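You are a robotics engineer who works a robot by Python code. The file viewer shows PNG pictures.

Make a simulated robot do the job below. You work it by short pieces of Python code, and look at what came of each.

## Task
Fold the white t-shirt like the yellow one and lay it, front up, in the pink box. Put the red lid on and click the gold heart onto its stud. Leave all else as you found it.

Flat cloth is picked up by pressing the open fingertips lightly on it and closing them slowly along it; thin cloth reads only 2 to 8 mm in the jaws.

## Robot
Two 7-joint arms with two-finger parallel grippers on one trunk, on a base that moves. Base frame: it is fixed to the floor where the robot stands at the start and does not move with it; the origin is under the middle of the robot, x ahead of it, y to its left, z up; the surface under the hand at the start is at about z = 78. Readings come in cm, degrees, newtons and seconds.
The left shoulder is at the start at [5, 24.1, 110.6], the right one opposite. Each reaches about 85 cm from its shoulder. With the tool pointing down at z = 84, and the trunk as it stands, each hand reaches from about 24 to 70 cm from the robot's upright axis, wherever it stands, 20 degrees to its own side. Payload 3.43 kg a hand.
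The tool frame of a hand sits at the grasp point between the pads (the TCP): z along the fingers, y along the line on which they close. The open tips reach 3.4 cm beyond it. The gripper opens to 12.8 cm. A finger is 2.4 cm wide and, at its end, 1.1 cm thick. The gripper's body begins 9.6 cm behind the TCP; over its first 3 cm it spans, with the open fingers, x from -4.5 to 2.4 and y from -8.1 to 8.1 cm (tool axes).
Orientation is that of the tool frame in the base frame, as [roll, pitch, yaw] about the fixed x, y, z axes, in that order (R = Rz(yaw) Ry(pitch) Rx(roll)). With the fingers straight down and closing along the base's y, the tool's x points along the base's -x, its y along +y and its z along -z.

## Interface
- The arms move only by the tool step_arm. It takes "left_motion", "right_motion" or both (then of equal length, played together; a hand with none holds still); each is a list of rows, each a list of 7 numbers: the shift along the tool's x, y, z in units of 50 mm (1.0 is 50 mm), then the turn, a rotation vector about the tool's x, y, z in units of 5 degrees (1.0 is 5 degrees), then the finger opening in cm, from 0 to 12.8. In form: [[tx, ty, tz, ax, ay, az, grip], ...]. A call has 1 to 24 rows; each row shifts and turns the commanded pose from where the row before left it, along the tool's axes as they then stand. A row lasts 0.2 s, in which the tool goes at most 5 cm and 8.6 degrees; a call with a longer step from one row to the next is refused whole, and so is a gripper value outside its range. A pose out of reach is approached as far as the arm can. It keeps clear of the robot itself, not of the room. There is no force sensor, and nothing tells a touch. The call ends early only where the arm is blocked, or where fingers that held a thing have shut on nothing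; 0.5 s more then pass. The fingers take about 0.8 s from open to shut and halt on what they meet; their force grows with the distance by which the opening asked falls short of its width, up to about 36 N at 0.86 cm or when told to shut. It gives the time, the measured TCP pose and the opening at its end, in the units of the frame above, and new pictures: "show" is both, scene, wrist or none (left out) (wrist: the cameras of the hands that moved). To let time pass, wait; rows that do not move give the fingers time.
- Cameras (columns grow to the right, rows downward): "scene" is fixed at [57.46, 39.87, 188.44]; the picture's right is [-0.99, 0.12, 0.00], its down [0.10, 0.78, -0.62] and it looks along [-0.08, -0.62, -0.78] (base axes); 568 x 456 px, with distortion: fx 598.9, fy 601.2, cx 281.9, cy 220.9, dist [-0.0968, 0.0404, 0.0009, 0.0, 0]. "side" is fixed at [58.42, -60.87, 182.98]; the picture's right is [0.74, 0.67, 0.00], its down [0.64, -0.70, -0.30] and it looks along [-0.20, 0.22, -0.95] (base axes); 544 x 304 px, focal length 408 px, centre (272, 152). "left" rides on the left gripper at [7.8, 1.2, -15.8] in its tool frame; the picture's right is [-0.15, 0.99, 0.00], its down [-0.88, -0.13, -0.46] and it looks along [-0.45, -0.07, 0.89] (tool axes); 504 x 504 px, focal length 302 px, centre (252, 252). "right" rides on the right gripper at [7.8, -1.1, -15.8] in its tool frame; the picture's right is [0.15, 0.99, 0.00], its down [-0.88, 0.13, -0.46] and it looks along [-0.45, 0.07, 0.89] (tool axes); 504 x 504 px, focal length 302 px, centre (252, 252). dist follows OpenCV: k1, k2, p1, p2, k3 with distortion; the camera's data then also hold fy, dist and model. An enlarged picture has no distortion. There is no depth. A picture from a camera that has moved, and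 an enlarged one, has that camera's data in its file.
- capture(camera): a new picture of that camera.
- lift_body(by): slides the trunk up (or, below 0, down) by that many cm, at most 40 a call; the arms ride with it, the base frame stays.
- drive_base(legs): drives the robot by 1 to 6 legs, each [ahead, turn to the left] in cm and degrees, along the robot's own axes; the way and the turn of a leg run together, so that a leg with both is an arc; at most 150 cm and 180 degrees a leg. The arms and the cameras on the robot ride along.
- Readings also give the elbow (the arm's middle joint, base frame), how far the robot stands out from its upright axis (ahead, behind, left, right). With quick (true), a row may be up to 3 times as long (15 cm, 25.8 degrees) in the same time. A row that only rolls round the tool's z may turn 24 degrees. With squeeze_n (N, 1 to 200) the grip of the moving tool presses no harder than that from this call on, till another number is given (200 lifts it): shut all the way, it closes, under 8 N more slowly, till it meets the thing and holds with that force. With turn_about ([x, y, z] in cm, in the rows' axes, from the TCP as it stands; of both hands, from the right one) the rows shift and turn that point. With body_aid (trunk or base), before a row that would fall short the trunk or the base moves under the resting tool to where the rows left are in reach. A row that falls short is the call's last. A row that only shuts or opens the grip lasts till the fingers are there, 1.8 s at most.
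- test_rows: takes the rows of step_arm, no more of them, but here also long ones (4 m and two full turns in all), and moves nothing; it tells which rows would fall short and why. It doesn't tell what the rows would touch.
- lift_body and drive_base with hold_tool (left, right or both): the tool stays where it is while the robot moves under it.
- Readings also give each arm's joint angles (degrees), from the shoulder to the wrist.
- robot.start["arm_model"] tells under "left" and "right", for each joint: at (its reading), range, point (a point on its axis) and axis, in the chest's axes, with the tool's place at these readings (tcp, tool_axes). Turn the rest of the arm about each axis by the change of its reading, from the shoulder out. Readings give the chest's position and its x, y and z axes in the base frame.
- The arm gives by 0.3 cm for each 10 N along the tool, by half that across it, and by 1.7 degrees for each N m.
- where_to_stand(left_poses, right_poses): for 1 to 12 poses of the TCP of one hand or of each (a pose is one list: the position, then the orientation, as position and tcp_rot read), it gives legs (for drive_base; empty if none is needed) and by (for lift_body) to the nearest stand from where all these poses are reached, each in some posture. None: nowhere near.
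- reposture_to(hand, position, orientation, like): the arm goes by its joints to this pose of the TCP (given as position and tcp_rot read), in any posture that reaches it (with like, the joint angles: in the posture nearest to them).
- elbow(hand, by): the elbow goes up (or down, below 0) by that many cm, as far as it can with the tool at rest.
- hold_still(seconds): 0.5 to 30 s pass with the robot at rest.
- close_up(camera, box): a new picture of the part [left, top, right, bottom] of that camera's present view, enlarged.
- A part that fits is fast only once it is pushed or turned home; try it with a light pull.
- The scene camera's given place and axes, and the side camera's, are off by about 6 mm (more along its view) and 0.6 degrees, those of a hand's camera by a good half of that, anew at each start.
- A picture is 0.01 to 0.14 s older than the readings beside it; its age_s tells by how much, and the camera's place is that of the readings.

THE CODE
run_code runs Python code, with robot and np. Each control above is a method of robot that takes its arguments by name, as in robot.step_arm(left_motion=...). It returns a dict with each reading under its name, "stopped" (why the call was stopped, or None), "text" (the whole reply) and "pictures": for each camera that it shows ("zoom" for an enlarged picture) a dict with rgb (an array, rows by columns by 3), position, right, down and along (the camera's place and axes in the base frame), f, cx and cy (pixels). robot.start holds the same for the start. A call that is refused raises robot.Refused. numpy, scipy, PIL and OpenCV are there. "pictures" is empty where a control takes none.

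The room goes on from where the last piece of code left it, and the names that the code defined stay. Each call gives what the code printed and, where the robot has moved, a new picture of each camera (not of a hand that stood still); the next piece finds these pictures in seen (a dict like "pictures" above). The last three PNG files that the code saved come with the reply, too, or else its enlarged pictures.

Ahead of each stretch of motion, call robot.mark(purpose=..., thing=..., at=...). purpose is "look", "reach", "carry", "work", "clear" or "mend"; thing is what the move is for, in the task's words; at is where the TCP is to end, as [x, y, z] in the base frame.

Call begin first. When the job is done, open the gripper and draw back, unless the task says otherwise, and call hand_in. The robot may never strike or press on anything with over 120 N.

Request:
begin()

```text
The code runs in /workdir/runs/start0.
t: 0.0
left_position: [44.06, -2.21, 104.96]
left_tcp_rot: [-179.9, 0.0, 180.0]
left_finger_gap: 12.81
left_joint angles: [116.3, 6.1, -92.3, 76.5, 115.4, -96.4, 71.4]
left_elbow: [32.9, 25.4, 124.3]
right_position: [33.93, -44.51, 97.47]
right_tcp_rot: [-180.0, 0.0, -179.9]
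right_finger_gap: 12.81
right_joint angles: [7.8, 118.8, -7.9, 113.3, 116.8, -79.9, 16.8]
right_elbow: [5.0, -51.4, 125.4]
trunk travel left (down, up): [-27.7, 12.4]
robot x, y, heading: [0.1, 0.2, 0.4]
stands out: [48.0, 28.0, 31.0, 58.0]
chest position: [0.0, 0.0, 110.61]
chest axes: [[1.0, 0.0, 0.0], [0.0, 1.0, 0.0], [0.0, 0.0, 1.0]]
at 0 s; pictures: scene, right, left, side
```

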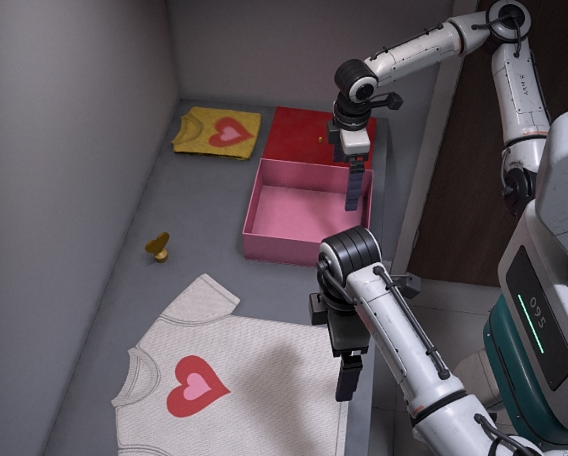

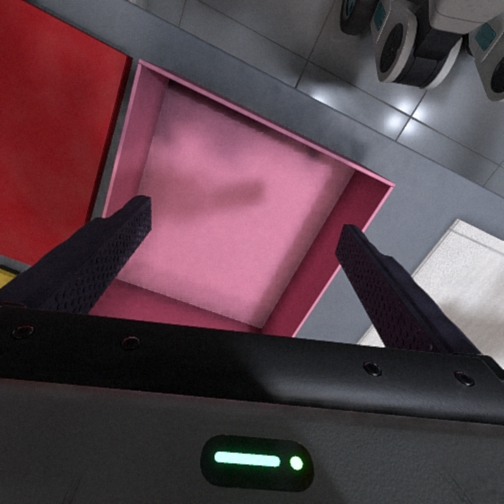

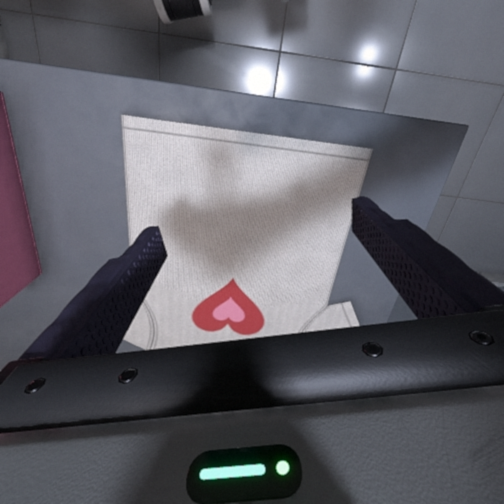

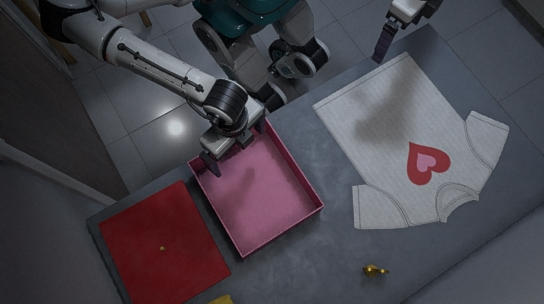

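```python
import numpy as np, cv2
from PIL import Image
print(robot.start.keys())
print(robot.start['text'])
for k,v in robot.start['pictures'].items():
    print(k,{a:(b if a!='rgb' else b.shape) for a,b in v.items()})
print(robot.start['arm_model'])
r=robot.close_up(camera='scene',box=[160,90,280,180]); zy=r['pictures']['zoom']; print(r['text']); Image.fromarray(zy['rgb']).save('a.png')
r=robot.close_up(camera='scene',box=[130,215,190,275]); zh=r['pictures']['zoom'];Image.fromarray(zh['rgb']).save('b.png')
r=robot.close_up(camera='scene',box=[230,90,400,280]); zb=r['pictures']['zoom'];Image.fromarray(zb['rgb']).save('c.png')
print({a:(b if a!='rgb' else b.shape) for a,b in zy.items()})
```

```text
dict_keys(['stopped', 'text', 't', 'left_position', 'left_tcp_rot', 'left_finger_gap', 'left_joint angles', 'left_elbow', 'right_position', 'right_tcp_rot', 'right_finger_gap', 'right_joint angles', 'right_elbow', 'trunk travel left (down, up)', 'robot x, y, heading', 'stands out', 'chest position', 'chest axes', 'pictures', 'arm_model'])
t: 0.0
left_position: [44.06, -2.21, 104.96]
left_tcp_rot: [-179.9, 0.0, 180.0]
left_finger_gap: 12.81
left_joint angles: [116.3, 6.1, -92.3, 76.5, 115.4, -96.4, 71.4]
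left_elbow: [32.9, 25.4, 124.3]
right_position: [33.93, -44.51, 97.47]
right_tcp_rot: [-180.0, 0.0, -179.9]
right_finger_gap: 12.81
right_joint angles: [7.8, 118.8, -7.9, 113.3, 116.8, -79.9, 16.8]
right_elbow: [5.0, -51.4, 125.4]
trunk travel left (down, up): [-27.7, 12.4]
robot x, y, heading: [0.1, 0.2, 0.4]
stands out: [48.0, 28.0, 31.0, 58.0]
chest position: [0.0, 0.0, 110.61]
chest axes: [[1.0, 0.0, 0.0], [0.0, 1.0, 0.0], [0.0, 0.0, 1.0]]
scene {'position': array([ 57.46,  39.87, 188.44]), 'right': array([-0.9922,  0.1246,  0.    ]), 'down': array([ 0.0976,  0.777 , -0.6218]), 'along': array([-0.0775, -0.617 , -0.7831]), 'f': 598.9, 'cx': 281.9, 'cy': 220.9, 'fy': 601.2, 'dist': array([-0.0968,  0.0404,  0.0009,  0.    ,  0.    ]), 'model': 'radial', 'age_s': 0.063, 'rgb': (456, 568, 3)}
right {'position': array([ 26.18, -45.62, 113.29]), 'right': array([-1.471e-01,  9.891e-01, -1.000e-04]), 'down': array([0.8797, 0.1309, 0.457 ]), 'along': array([ 0.452 ,  0.0672, -0.8895]), 'f': 301.8, 'cx': 252.0, 'cy': 252.0, 'age_s': 0.05, 'rgb': (504, 504, 3)}
left {'position': array([ 36.18,  -0.99, 120.83]), 'right': array([ 0.147 ,  0.9892, -0.0014]), 'down': array([ 0.8799, -0.1302,  0.4569]), 'along': array([ 0.4518, -0.0683, -0.8895]), 'f': 301.8, 'cx': 252.0, 'cy': 252.0, 'age_s': 0.053, 'rgb': (504, 504, 3)}
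side {'position': array([ 58.42, -60.87, 182.98]), 'right': array([0.7382, 0.6746, 0.    ]), 'down': array([ 0.6433, -0.704 , -0.3008]), 'along': array([-0.2029,  0.2221, -0.9537]), 'f': 407.9, 'cx': 272.0, 'cy': 152.0, 'age_s': 0.073, 'rgb': (304, 544, 3)}
{'left': {'at': [116.34, 6.08, -92.31, 76.53, 115.43, -96.4, 71.37], 'range': [[-66.0, 170.0], [-23.0, 147.0], [-147.0, 147.0], [2.0, 144.0], [-164.0, 164.0], [-115.0, 115.0], [-172.0, 172.0]], 'point': [[5.0, 17.68, 0.0], [5.0, 24.12, 0.0], [13.29, 25.1, 4.1], [32.85, 25.41, 13.7], [37.58, 17.04, 15.64], [44.05, -2.17, 17.95], [44.05, -2.18, 12.45]], 'axis': [[0.0, -1.0, 0.0], [-0.4437, 0.0, 0.8962], [-0.8911, -0.106, -0.4412], [0.4395, 0.04, -0.8974], [-0.3172, 0.9416, -0.1133], [-0.9477, -0.3192, 0.0002], [-0.0004, 0.0018, 1.0]], 'slides': [False, False, False, False, False, False, False], 'tcp': [44.06, -2.21, -5.65], 'tool_axes': [[-1.0, 0.0003, -0.0004], [0.0003, 1.0, -0.0018], [0.0004, -0.0018, -1.0]]}, 'right': {'at': [7.78, 118.75, -7.86, 113.28, 116.77, -79.92, 16.84], 'range': [[-66.0, 170.0], [-23.0, 147.0], [-147.0, 147.0], [2.0, 144.0], [-164.0, 164.0], [-115.0, 115.0], [-172.0, 172.0]], 'point': [[5.0, -17.67, 0.0], [5.0, -24.11, 0.0], [4.39, -32.27, 4.43], [4.98, -51.42, 14.8], [14.69, -50.34, 14.02], [33.91, -44.5, 10.46], [33.92, -44.51, 4.96]], 'axis': [[0.0, -1.0, 0.0], [-0.9908, 0.0, -0.1354], [-0.0651, -0.8767, 0.4766], [0.0179, 0.4765, 0.879], [0.9422, 0.2861, -0.1743], [0.2906, -0.9568, 0.0004], [0.0008, -0.0002, -1.0]], 'slides': [False, False, False, False, False, False, False], 'tcp': [33.93, -44.51, -13.14], 'tool_axes': [[-1.0, -0.001, -0.0008], [-0.001, 1.0, -0.0002], [0.0008, -0.0002, -1.0]]}}
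4.69 times; it has an f, cx and cy of its own
{'position': array([ 57.46,  39.87, 188.44]), 'right': array([-0.9922,  0.1246,  0.    ]), 'down': array([ 0.0976,  0.777 , -0.6218]), 'along': array([-0.0775, -0.617 , -0.7831]), 'f': 2808.3, 'cx': 576.8, 'cy': 630.6, 'age_s': 0.063, 'rgb': (453, 568, 3)}
at 0 s; pictures: a.png, b.png, c.png
```

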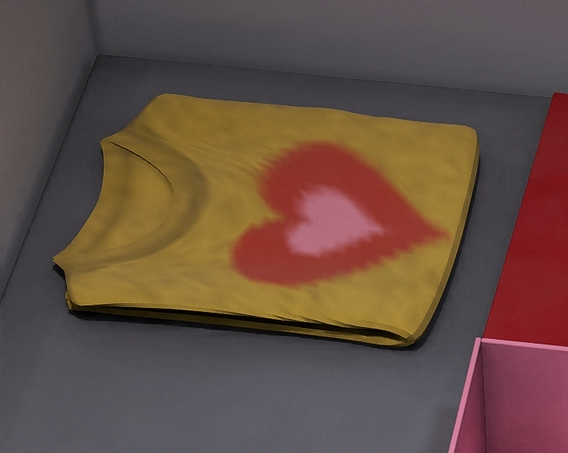

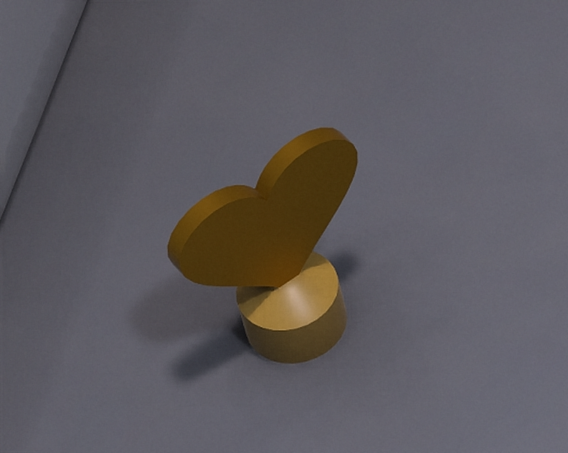

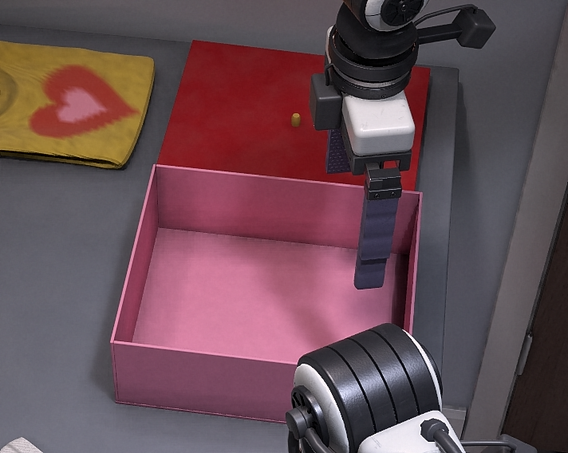

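```python
def zoom(cam,box,fn):
    r=robot.close_up(camera=cam,box=box); z=r['pictures']['zoom']; Image.fromarray(z['rgb']).save(fn); return z
z1=zoom('side',[300,40,520,240],'a.png')
z2=zoom('side',[75,160,245,304],'b.png')
z3=zoom('side',[170,100,340,270],'c.png')
for z in (z1,z2,z3): print(z['f'],z['cx'],z['cy'],z['rgb'].shape)
```

```text
620.1 130.6 170.2 (304, 544, 3)
861.2 508.4 -16.9 (304, 544, 3)
729.5 302.4 93.0 (304, 544, 3)
at 0 s; pictures: a.png, b.png, c.png
```

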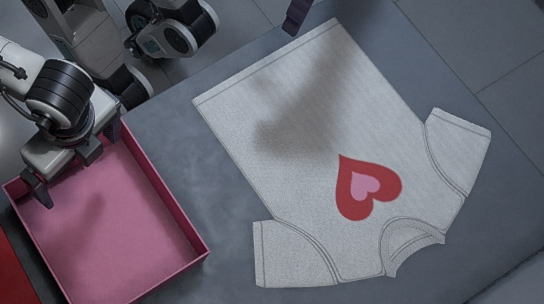

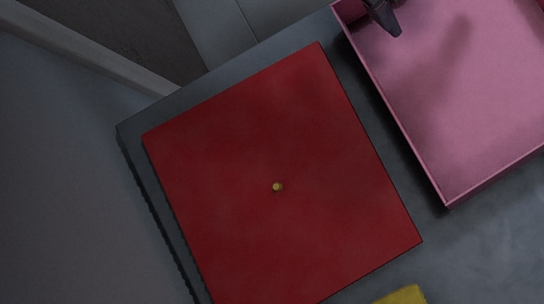

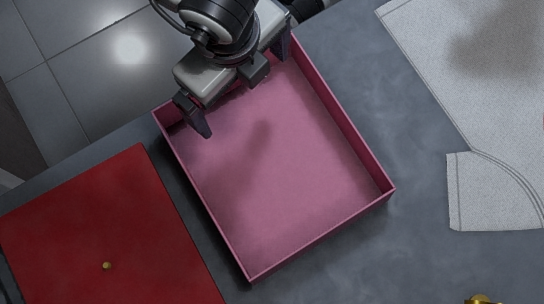

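```python
from scipy.spatial.transform import Rotation as Rot
def ray(c,u,v):
    fy=c.get('fy',c['f'])
    x=(u-c['cx'])/c['f']; y=(v-c['cy'])/fy
    if 'dist' in c:
        K=np.array([[c['f'],0,c['cx']],[0,fy,c['cy']],[0,0,1.]])
        x,y=cv2.undistortPoints(np.array([[[u,v]]],float),K,np.array(c['dist'],float))[0,0]
    d=c['right']*x+c['down']*y+c['along']
    return np.array(c['position'],float),d/np.linalg.norm(d)
def onz(c,u,v,z):
    o,d=ray(c,u,v); return o+d*(z-o[2])/d[2]
def proj(c,P):
    P=np.asarray(P,float); q=P-c['position']
    zz=q@c['along']; x=(q@c['right'])/zz; y=(q@c['down'])/zz
    if 'dist' in c:
        k1,k2,p1,p2,k3=c['dist']; r2=x*x+y*y; s=1+k1*r2+k2*r2*r2+k3*r2**3
        x,y=x*s+2*p1*x*y+p2*(r2+2*x*x), y*s+p1*(r2+2*y*y)+2*p2*x*y
    return np.stack([c['f']*x+c['cx'],c.get('fy',c['f'])*y+c['cy']],-1)
def tri(*obs):
    A=np.zeros((3,3));b=np.zeros(3);rs=[]
    for c,u,v in obs:
        o,d=ray(c,u,v);M=np.eye(3)-np.outer(d,d);A+=M;b+=M@o;rs.append((o,M))
    p=np.linalg.solve(A,b)
    return p,[round(float(np.linalg.norm(M@(p-o))),2) for o,M in rs]
def top(c,z,xr,yr,s=10,grid=5,fn=None,gain=1.0):
    # picture: up = +x, left = +y
    H=int((xr[1]-xr[0])*s);W=int((yr[1]-yr[0])*s)
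    X=xr[1]-(np.arange(H)+.5)/s;Y=yr[1]-(np.arange(W)+.5)/s
    P=np.stack([np.repeat(X[:,None],W,1),np.repeat(Y[None],H,0),np.full((H,W),z)],-1)
    uv=proj(c,P).astype(np.float32)
    im=cv2.remap(c['rgb'],uv[...,0],uv[...,1],cv2.INTER_CUBIC)
    im=np.clip(im*gain,0,255).astype(np.uint8)
    if grid:
        ov=im.copy()
        for x in range(int(np.ceil(xr[0]/grid)*grid),int(xr[1])+1,grid):
            r=int((xr[1]-x)*s);cv2.line(ov,(0,r),(W,r),(0,255,255),1)
        for y in range(int(np.ceil(yr[0]/grid)*grid),int(yr[1])+1,grid):
            r=int((yr[1]-y)*s);cv2.line(ov,(r,0),(r,H),(0,255,255),1)
        im=cv2.addWeighted(ov,.3,im,.7,0)
        for x in range(int(np.ceil(xr[0]/grid)*grid),int(xr[1])+1,grid):
            cv2.putText(im,str(x),(1,int((xr[1]-x)*s)+4),0,.4,(255,255,0),1)
        for y in range(int(np.ceil(yr[0]/grid)*grid),int(yr[1])+1,grid):
            cv2.putText(im,str(y),(int((yr[1]-y)*s)-10,12),0,.4,(255,255,0),1)
    if fn: Image.fromarray(im).save(fn)
    return im
S0=robot.start['pictures']
top(S0['scene'],78,(20,100),(-110,40),s=8,fn='a.png',gain=1.3)
top(S0['side'],78,(20,100),(-110,40),s=8,fn='b.png',gain=1.5)
top(S0['left'],78,(20,100),(-110,40),s=8,fn='c.png')
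```

```text
at 0 s; pictures: a.png, b.png, c.png
```

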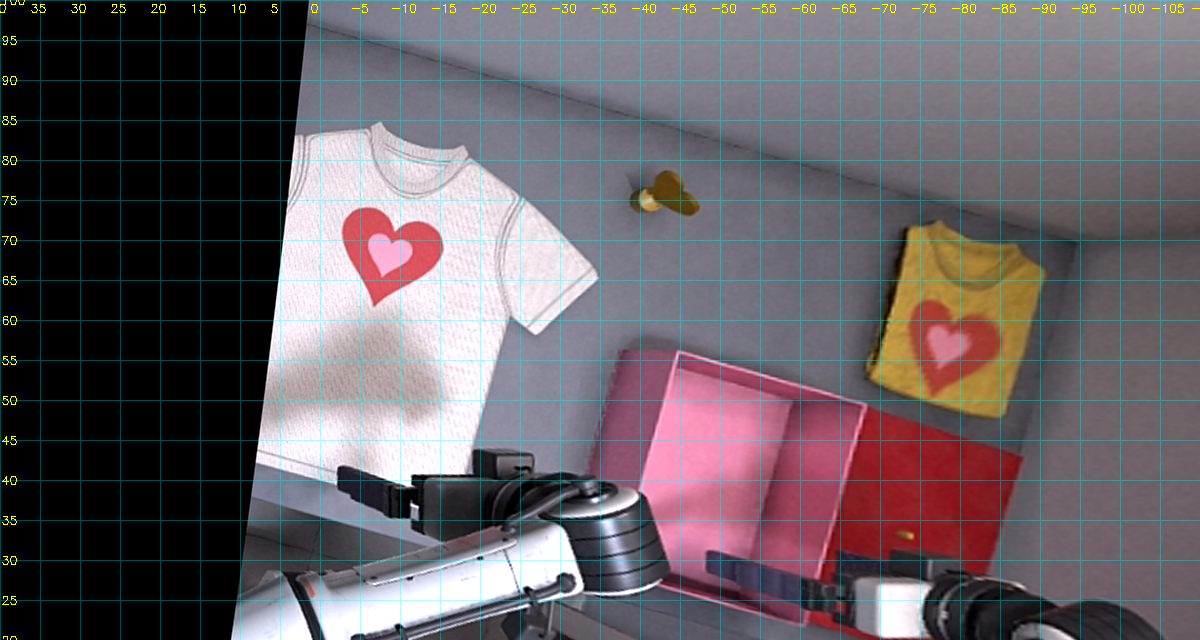

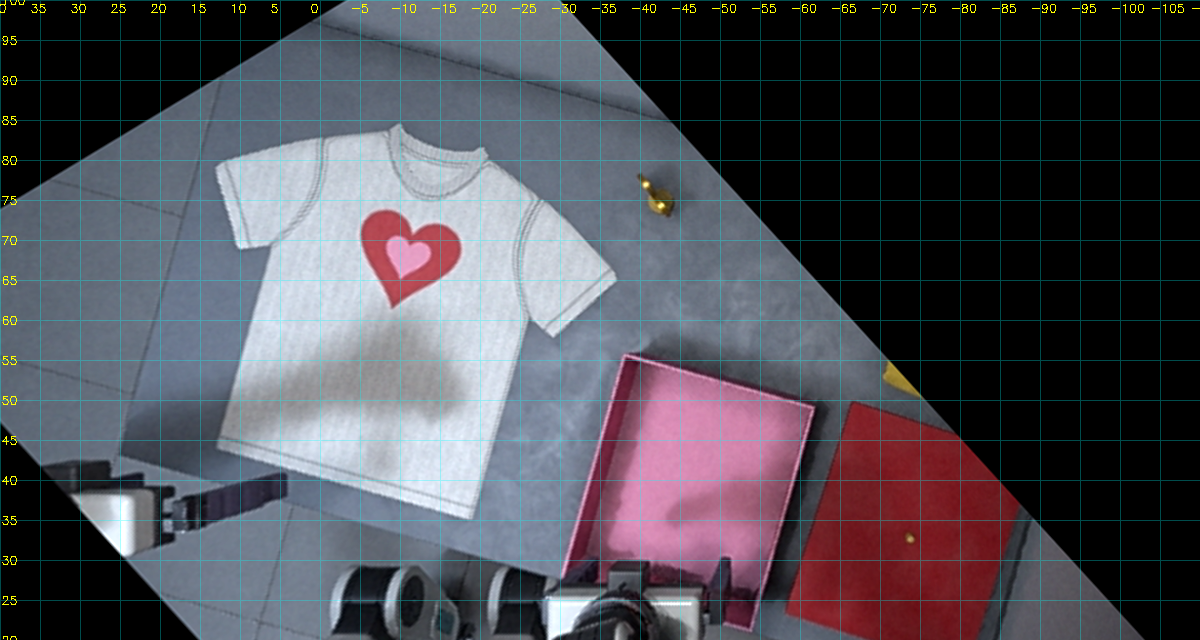

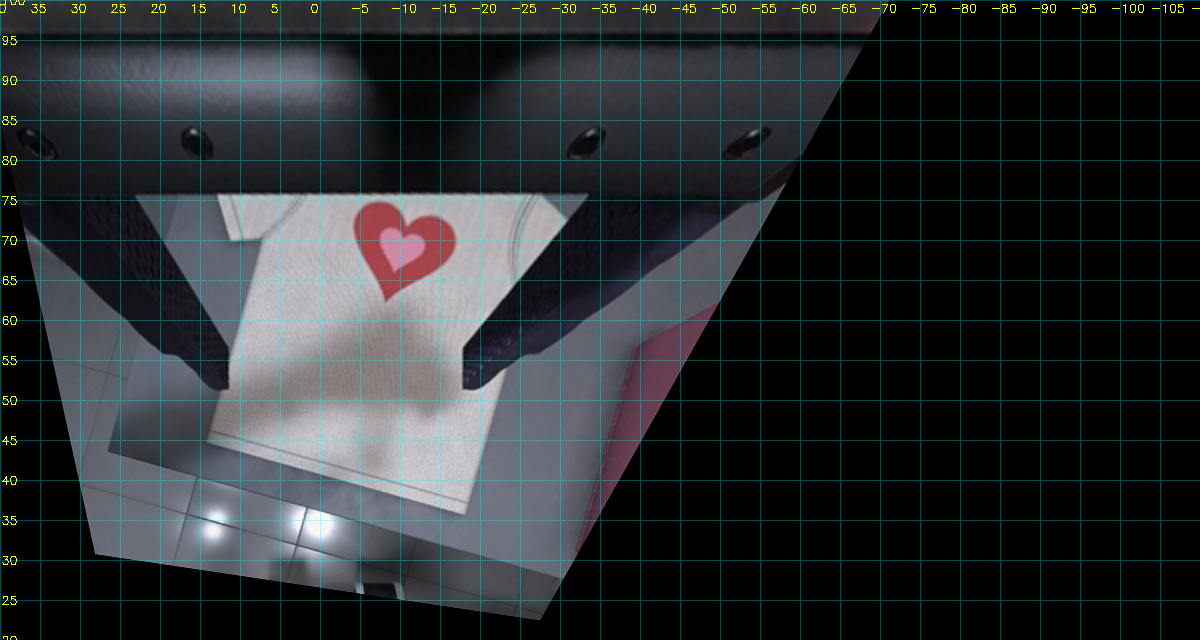

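```python
z1=zoom('scene',[100,335,195,430],'a.png')
z2=zoom('scene',[165,100,265,170],'b.png')
z3=zoom('left',[100,90,220,210],'c.png')
```

```text
at 0 s; pictures: a.png, b.png, c.png
```

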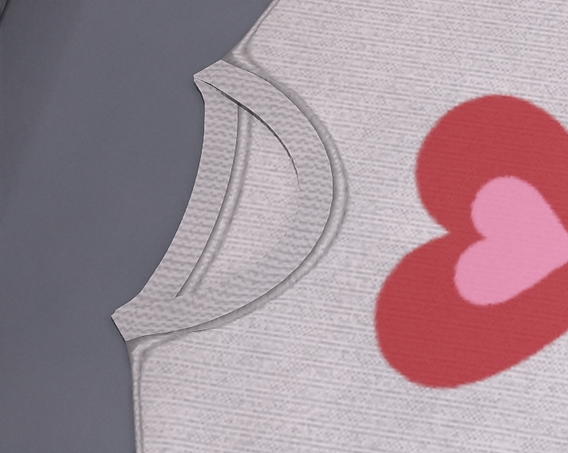

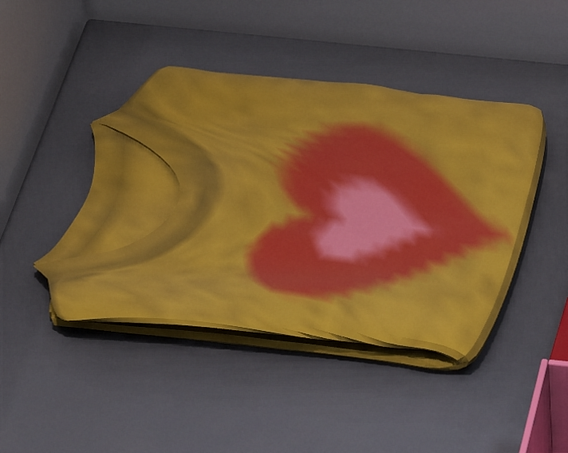

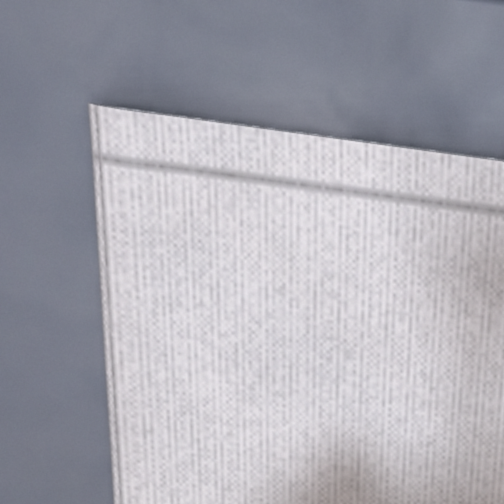

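```python
z1=zoom('side',[170,0,370,130],'a.png')
z2=zoom('right',[300,0,504,204],'b.png')
z3=zoom('scene',[350,200,568,456],'c.png')
for fn in ('a.png','b.png','c.png'):
    im=np.array(Image.open(fn)).astype(float); im=255*(im/255)**0.6
    Image.fromarray(im.astype(np.uint8)).resize((im.shape[1]*2,im.shape[0]*2),Image.BICUBIC).save(fn)
for z in (z1,z2,z3): print(z['f'],z['cx'],z['cy'],z['rgb'].shape)
```

```text
953.9 276.7 355.4 (304, 544, 3)
745.7 -118.6 622.6 (504, 504, 3)
1031.6 42.7 36.8 (453, 568, 3)
at 0 s; pictures: a.png, b.png, c.png
```

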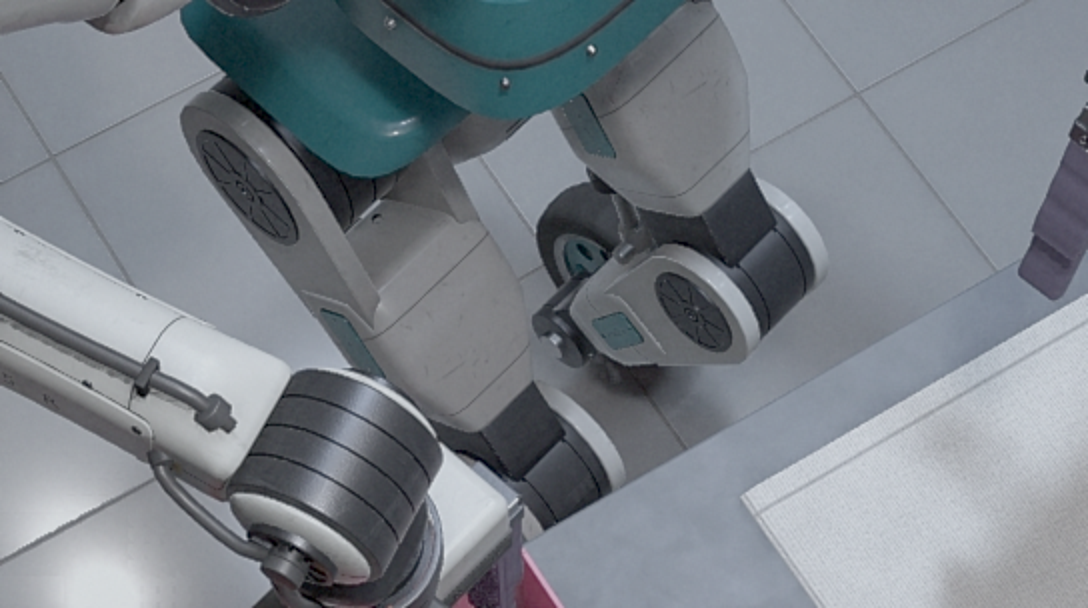

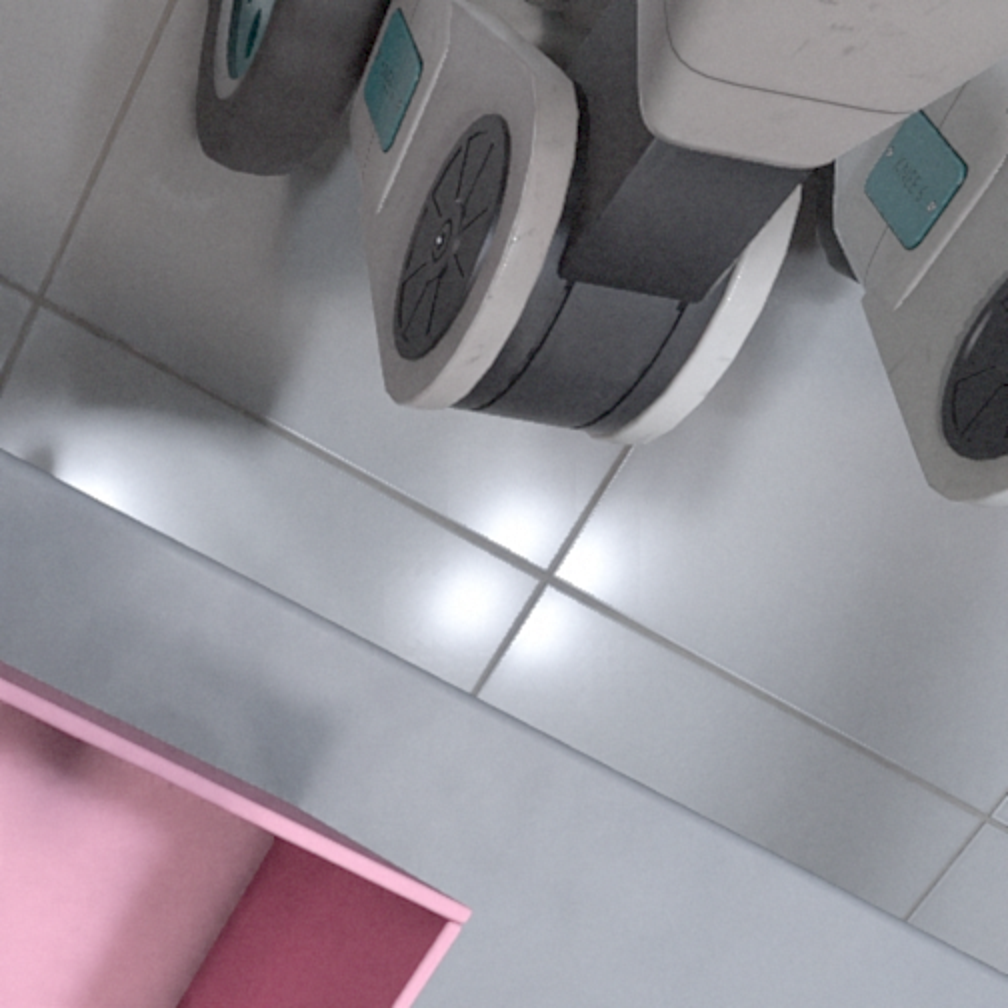

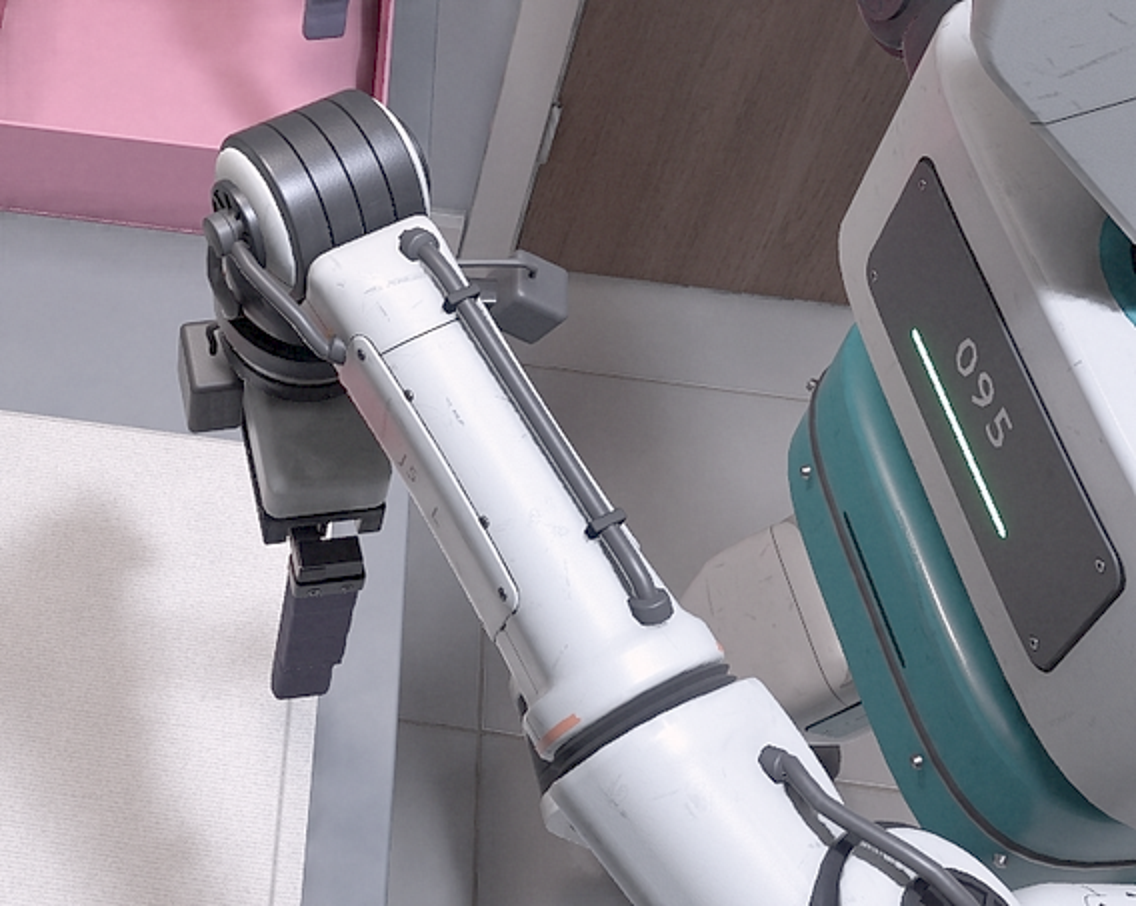

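```python
# knee hub (right leg, outer side) in right cam ; left leg inner hub in side cam
print('knee hub right leg', [onz(z2,441/2,241/2,z).round(1) for z in (30,35,40,45)])
print('knee hub left leg side', [onz(z1,693/2,313/2,z).round(1) for z in (30,35,40,45)])
print('knee front right cam', [onz(z2,530/2,422/2,z).round(1) for z in (25,30,35,40,45)])
print('knee front side cam', [onz(z1,790/2,305/2,z).round(1) for z in (25,30,35,40,45)])
print('left cam knee', [onz(S0['left'],185,19,z).round(1) for z in (25,30,35,40,45)])
print('trunk screws',tri((z1,505/2,83/2),(z3,812/2,385/2)),tri((z1,591/2,50/2),(z3,806/2,471/2)))
zl=zoom('left',[120,0,300,130],'a.png')
zr=zoom('right',[100,30,220,150],'b.png')
zr2=zoom('right',[340,140,500,300],'c.png')
for z in (zl,zr,zr2): print(z['f'],z['cx'],z['cy'],z['rgb'].shape)
```

```text
knee hub right leg [array([ 11.8, -15.8,  30. ]), array([ 12.6, -17.6,  35. ]), array([ 13.5, -19.4,  40. ]), array([ 14.4, -21.2,  45. ])]
knee hub left leg side [array([ 9.8, 10.9, 30. ]), array([11.4,  8.6, 35. ]), array([13. ,  6.2, 40. ]), array([14.6,  3.9, 45. ])]
knee front right cam [array([17.7, -6.7, 25. ]), array([18.2, -8.9, 30. ]), array([ 18.7, -11.1,  35. ]), array([ 19.2, -13.3,  40. ]), array([ 19.6, -15.5,  45. ])]
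knee front side cam [array([14.4, 20. , 25. ]), array([15.7, 17.5, 30. ]), array([17.1, 14.9, 35. ]), array([18.5, 12.3, 40. ]), array([19.9,  9.8, 45. ])]
left cam knee [array([ 16.1, -15.4,  25. ]), array([ 17.2, -14.7,  30. ]), array([ 18.2, -13.9,  35. ]), array([ 19.2, -13.2,  40. ]), array([ 20.3, -12.4,  45. ])]
trunk screws (array([ 10.25489499, -12.34176404,  87.99210082]), [0.01, 0.01]) (array([12.40872365, -7.27604034, 87.98927397]), [0.03, 0.03])
845.1 369.6 705.6 (504, 504, 3)
1267.7 638.4 932.4 (504, 504, 3)
950.8 -277.2 352.8 (504, 504, 3)
at 0 s; pictures: a.png, b.png, c.png
```

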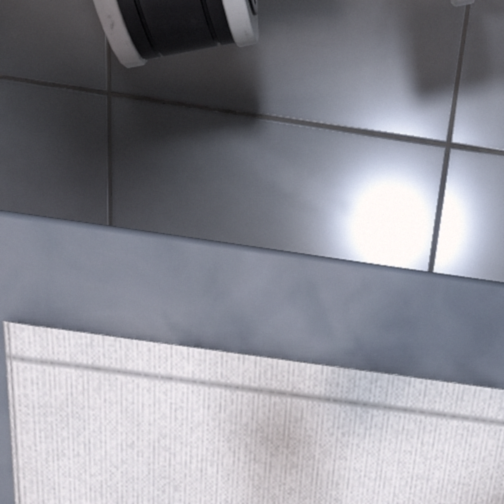

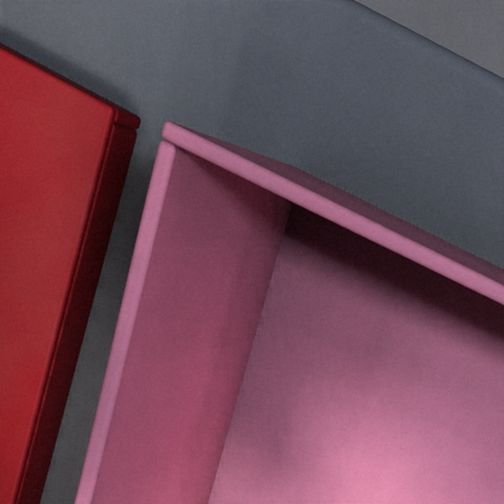

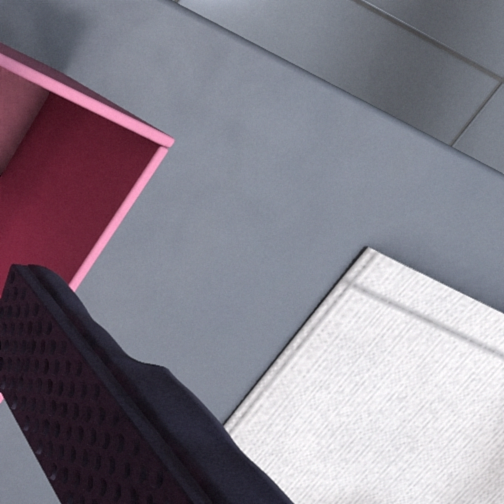

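```python
print('hem R',tri((zl,5,321),(zr2,367,246)))
def sheet(items,fn,cols=3,size=400):
    zs=[];ims=[]
    for cam,(u,v),h in items:
        W,H={'scene':(568,456),'side':(544,304),'left':(504,504),'right':(504,504)}[cam]
        box=[max(0,u-h),max(0,v-h),min(W,u+h),min(H,v+h)]
        z=robot.close_up(camera=cam,box=[int(b) for b in box])['pictures']['zoom']
        im=z['rgb'];hh,ww=im.shape[:2];m=min(hh,ww);x0=(ww-m)//2;y0=(hh-m)//2
        s=size/m
        im=cv2.resize(im[y0:y0+m,x0:x0+m],(size,size),interpolation=cv2.INTER_CUBIC)
        z=dict(z);z['rgb']=im;z['f']*=s;z['cx']=(z['cx']-x0+.5)*s-.5;z['cy']=(z['cy']-y0+.5)*s-.5;z['cam']=cam
        zs.append(z);ims.append((255*(im/255.)**0.75).astype(np.uint8))
    while len(ims)%cols: ims.append(np.zeros_like(ims[0]))
    Image.fromarray(np.vstack([np.hstack(ims[i:i+cols]) for i in range(0,len(ims),cols)])).save(fn)
    return zs
A=sheet([('side',(313,106),25),('side',(408,53),25),('side',(430,26),25),('side',(323,206),25),('side',(243,257),25),('side',(188,163),25)],'a.png')
B=sheet([('side',(409,143),25),('side',(353,186),25),('side',(354,229),25),('side',(163,248),25),('side',(230,273),25),('side',(376,270),25)],'b.png')
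C=sheet([('scene',(231,392),40),('scene',(222,293),40),('scene',(243,245),40),('scene',(261,159),40),('scene',(372,170),40),('scene',(320,139),40)],'c.png')
```

```text
hem R (array([ 35.75231175, -18.18707073,  77.58265036]), [0.05, 0.05])
at 0 s; pictures: a.png, b.png, c.png
```

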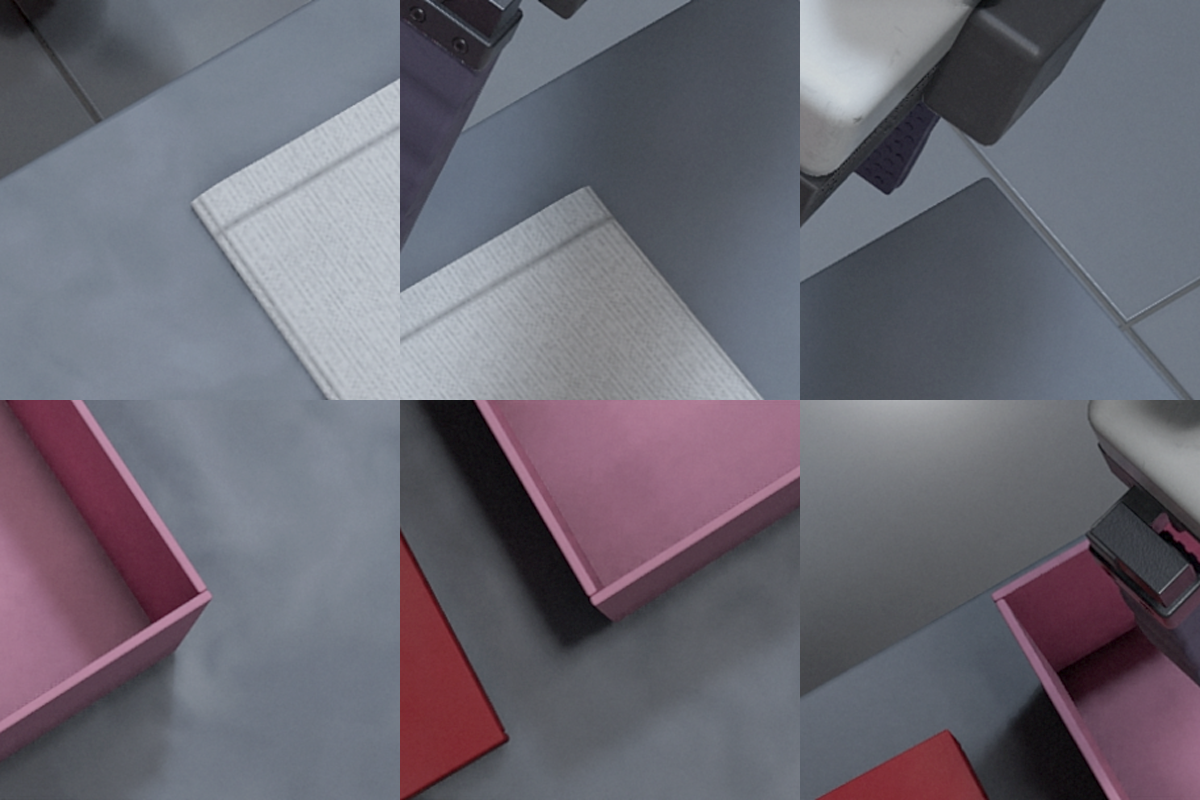

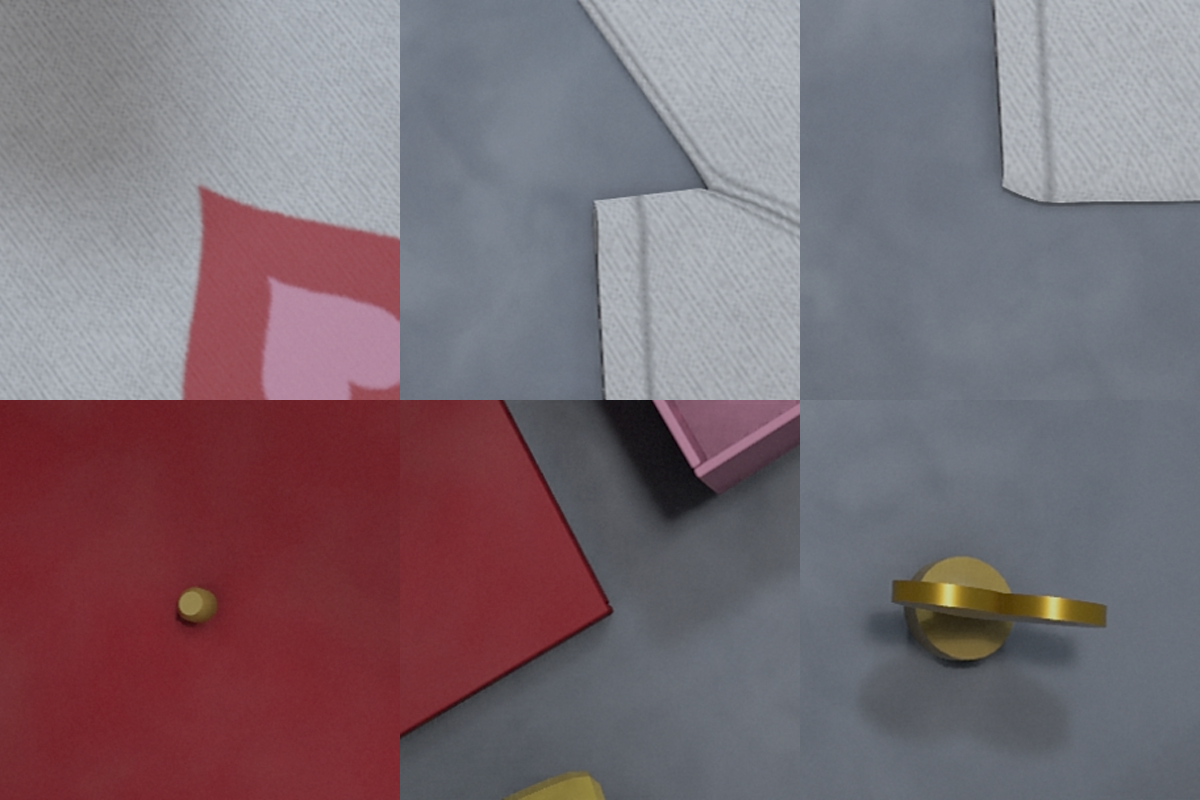

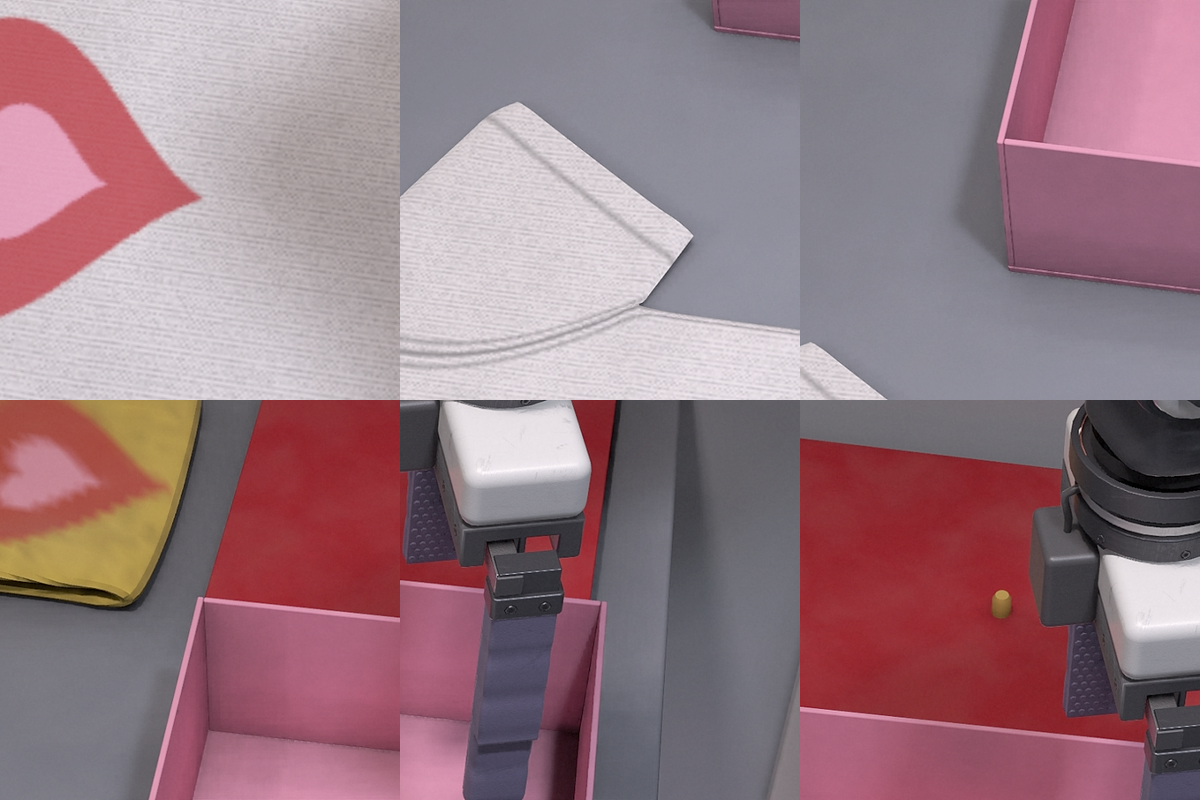

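```python
D=sheet([('left',(371,149),42),('left',(462,125),42),('left',(234,278),42),('left',(42,275),42),('left',(345,303),42),('right',(265,325),42)],'a.png')
E=sheet([('side',(478,120),28),('side',(182,181),25),('side',(100,225),25),('side',(440,222),25),('side',(478,198),25),('side',(268,120),25)],'b.png')
F=sheet([('scene',(112+20,375),42),('scene',(158,247),40),('scene',(277,107),40),('scene',(375,119),40),('scene',(190,128),42),('scene',(243,135),42)],'c.png')
```

```text
at 0 s; pictures: a.png, b.png, c.png
```

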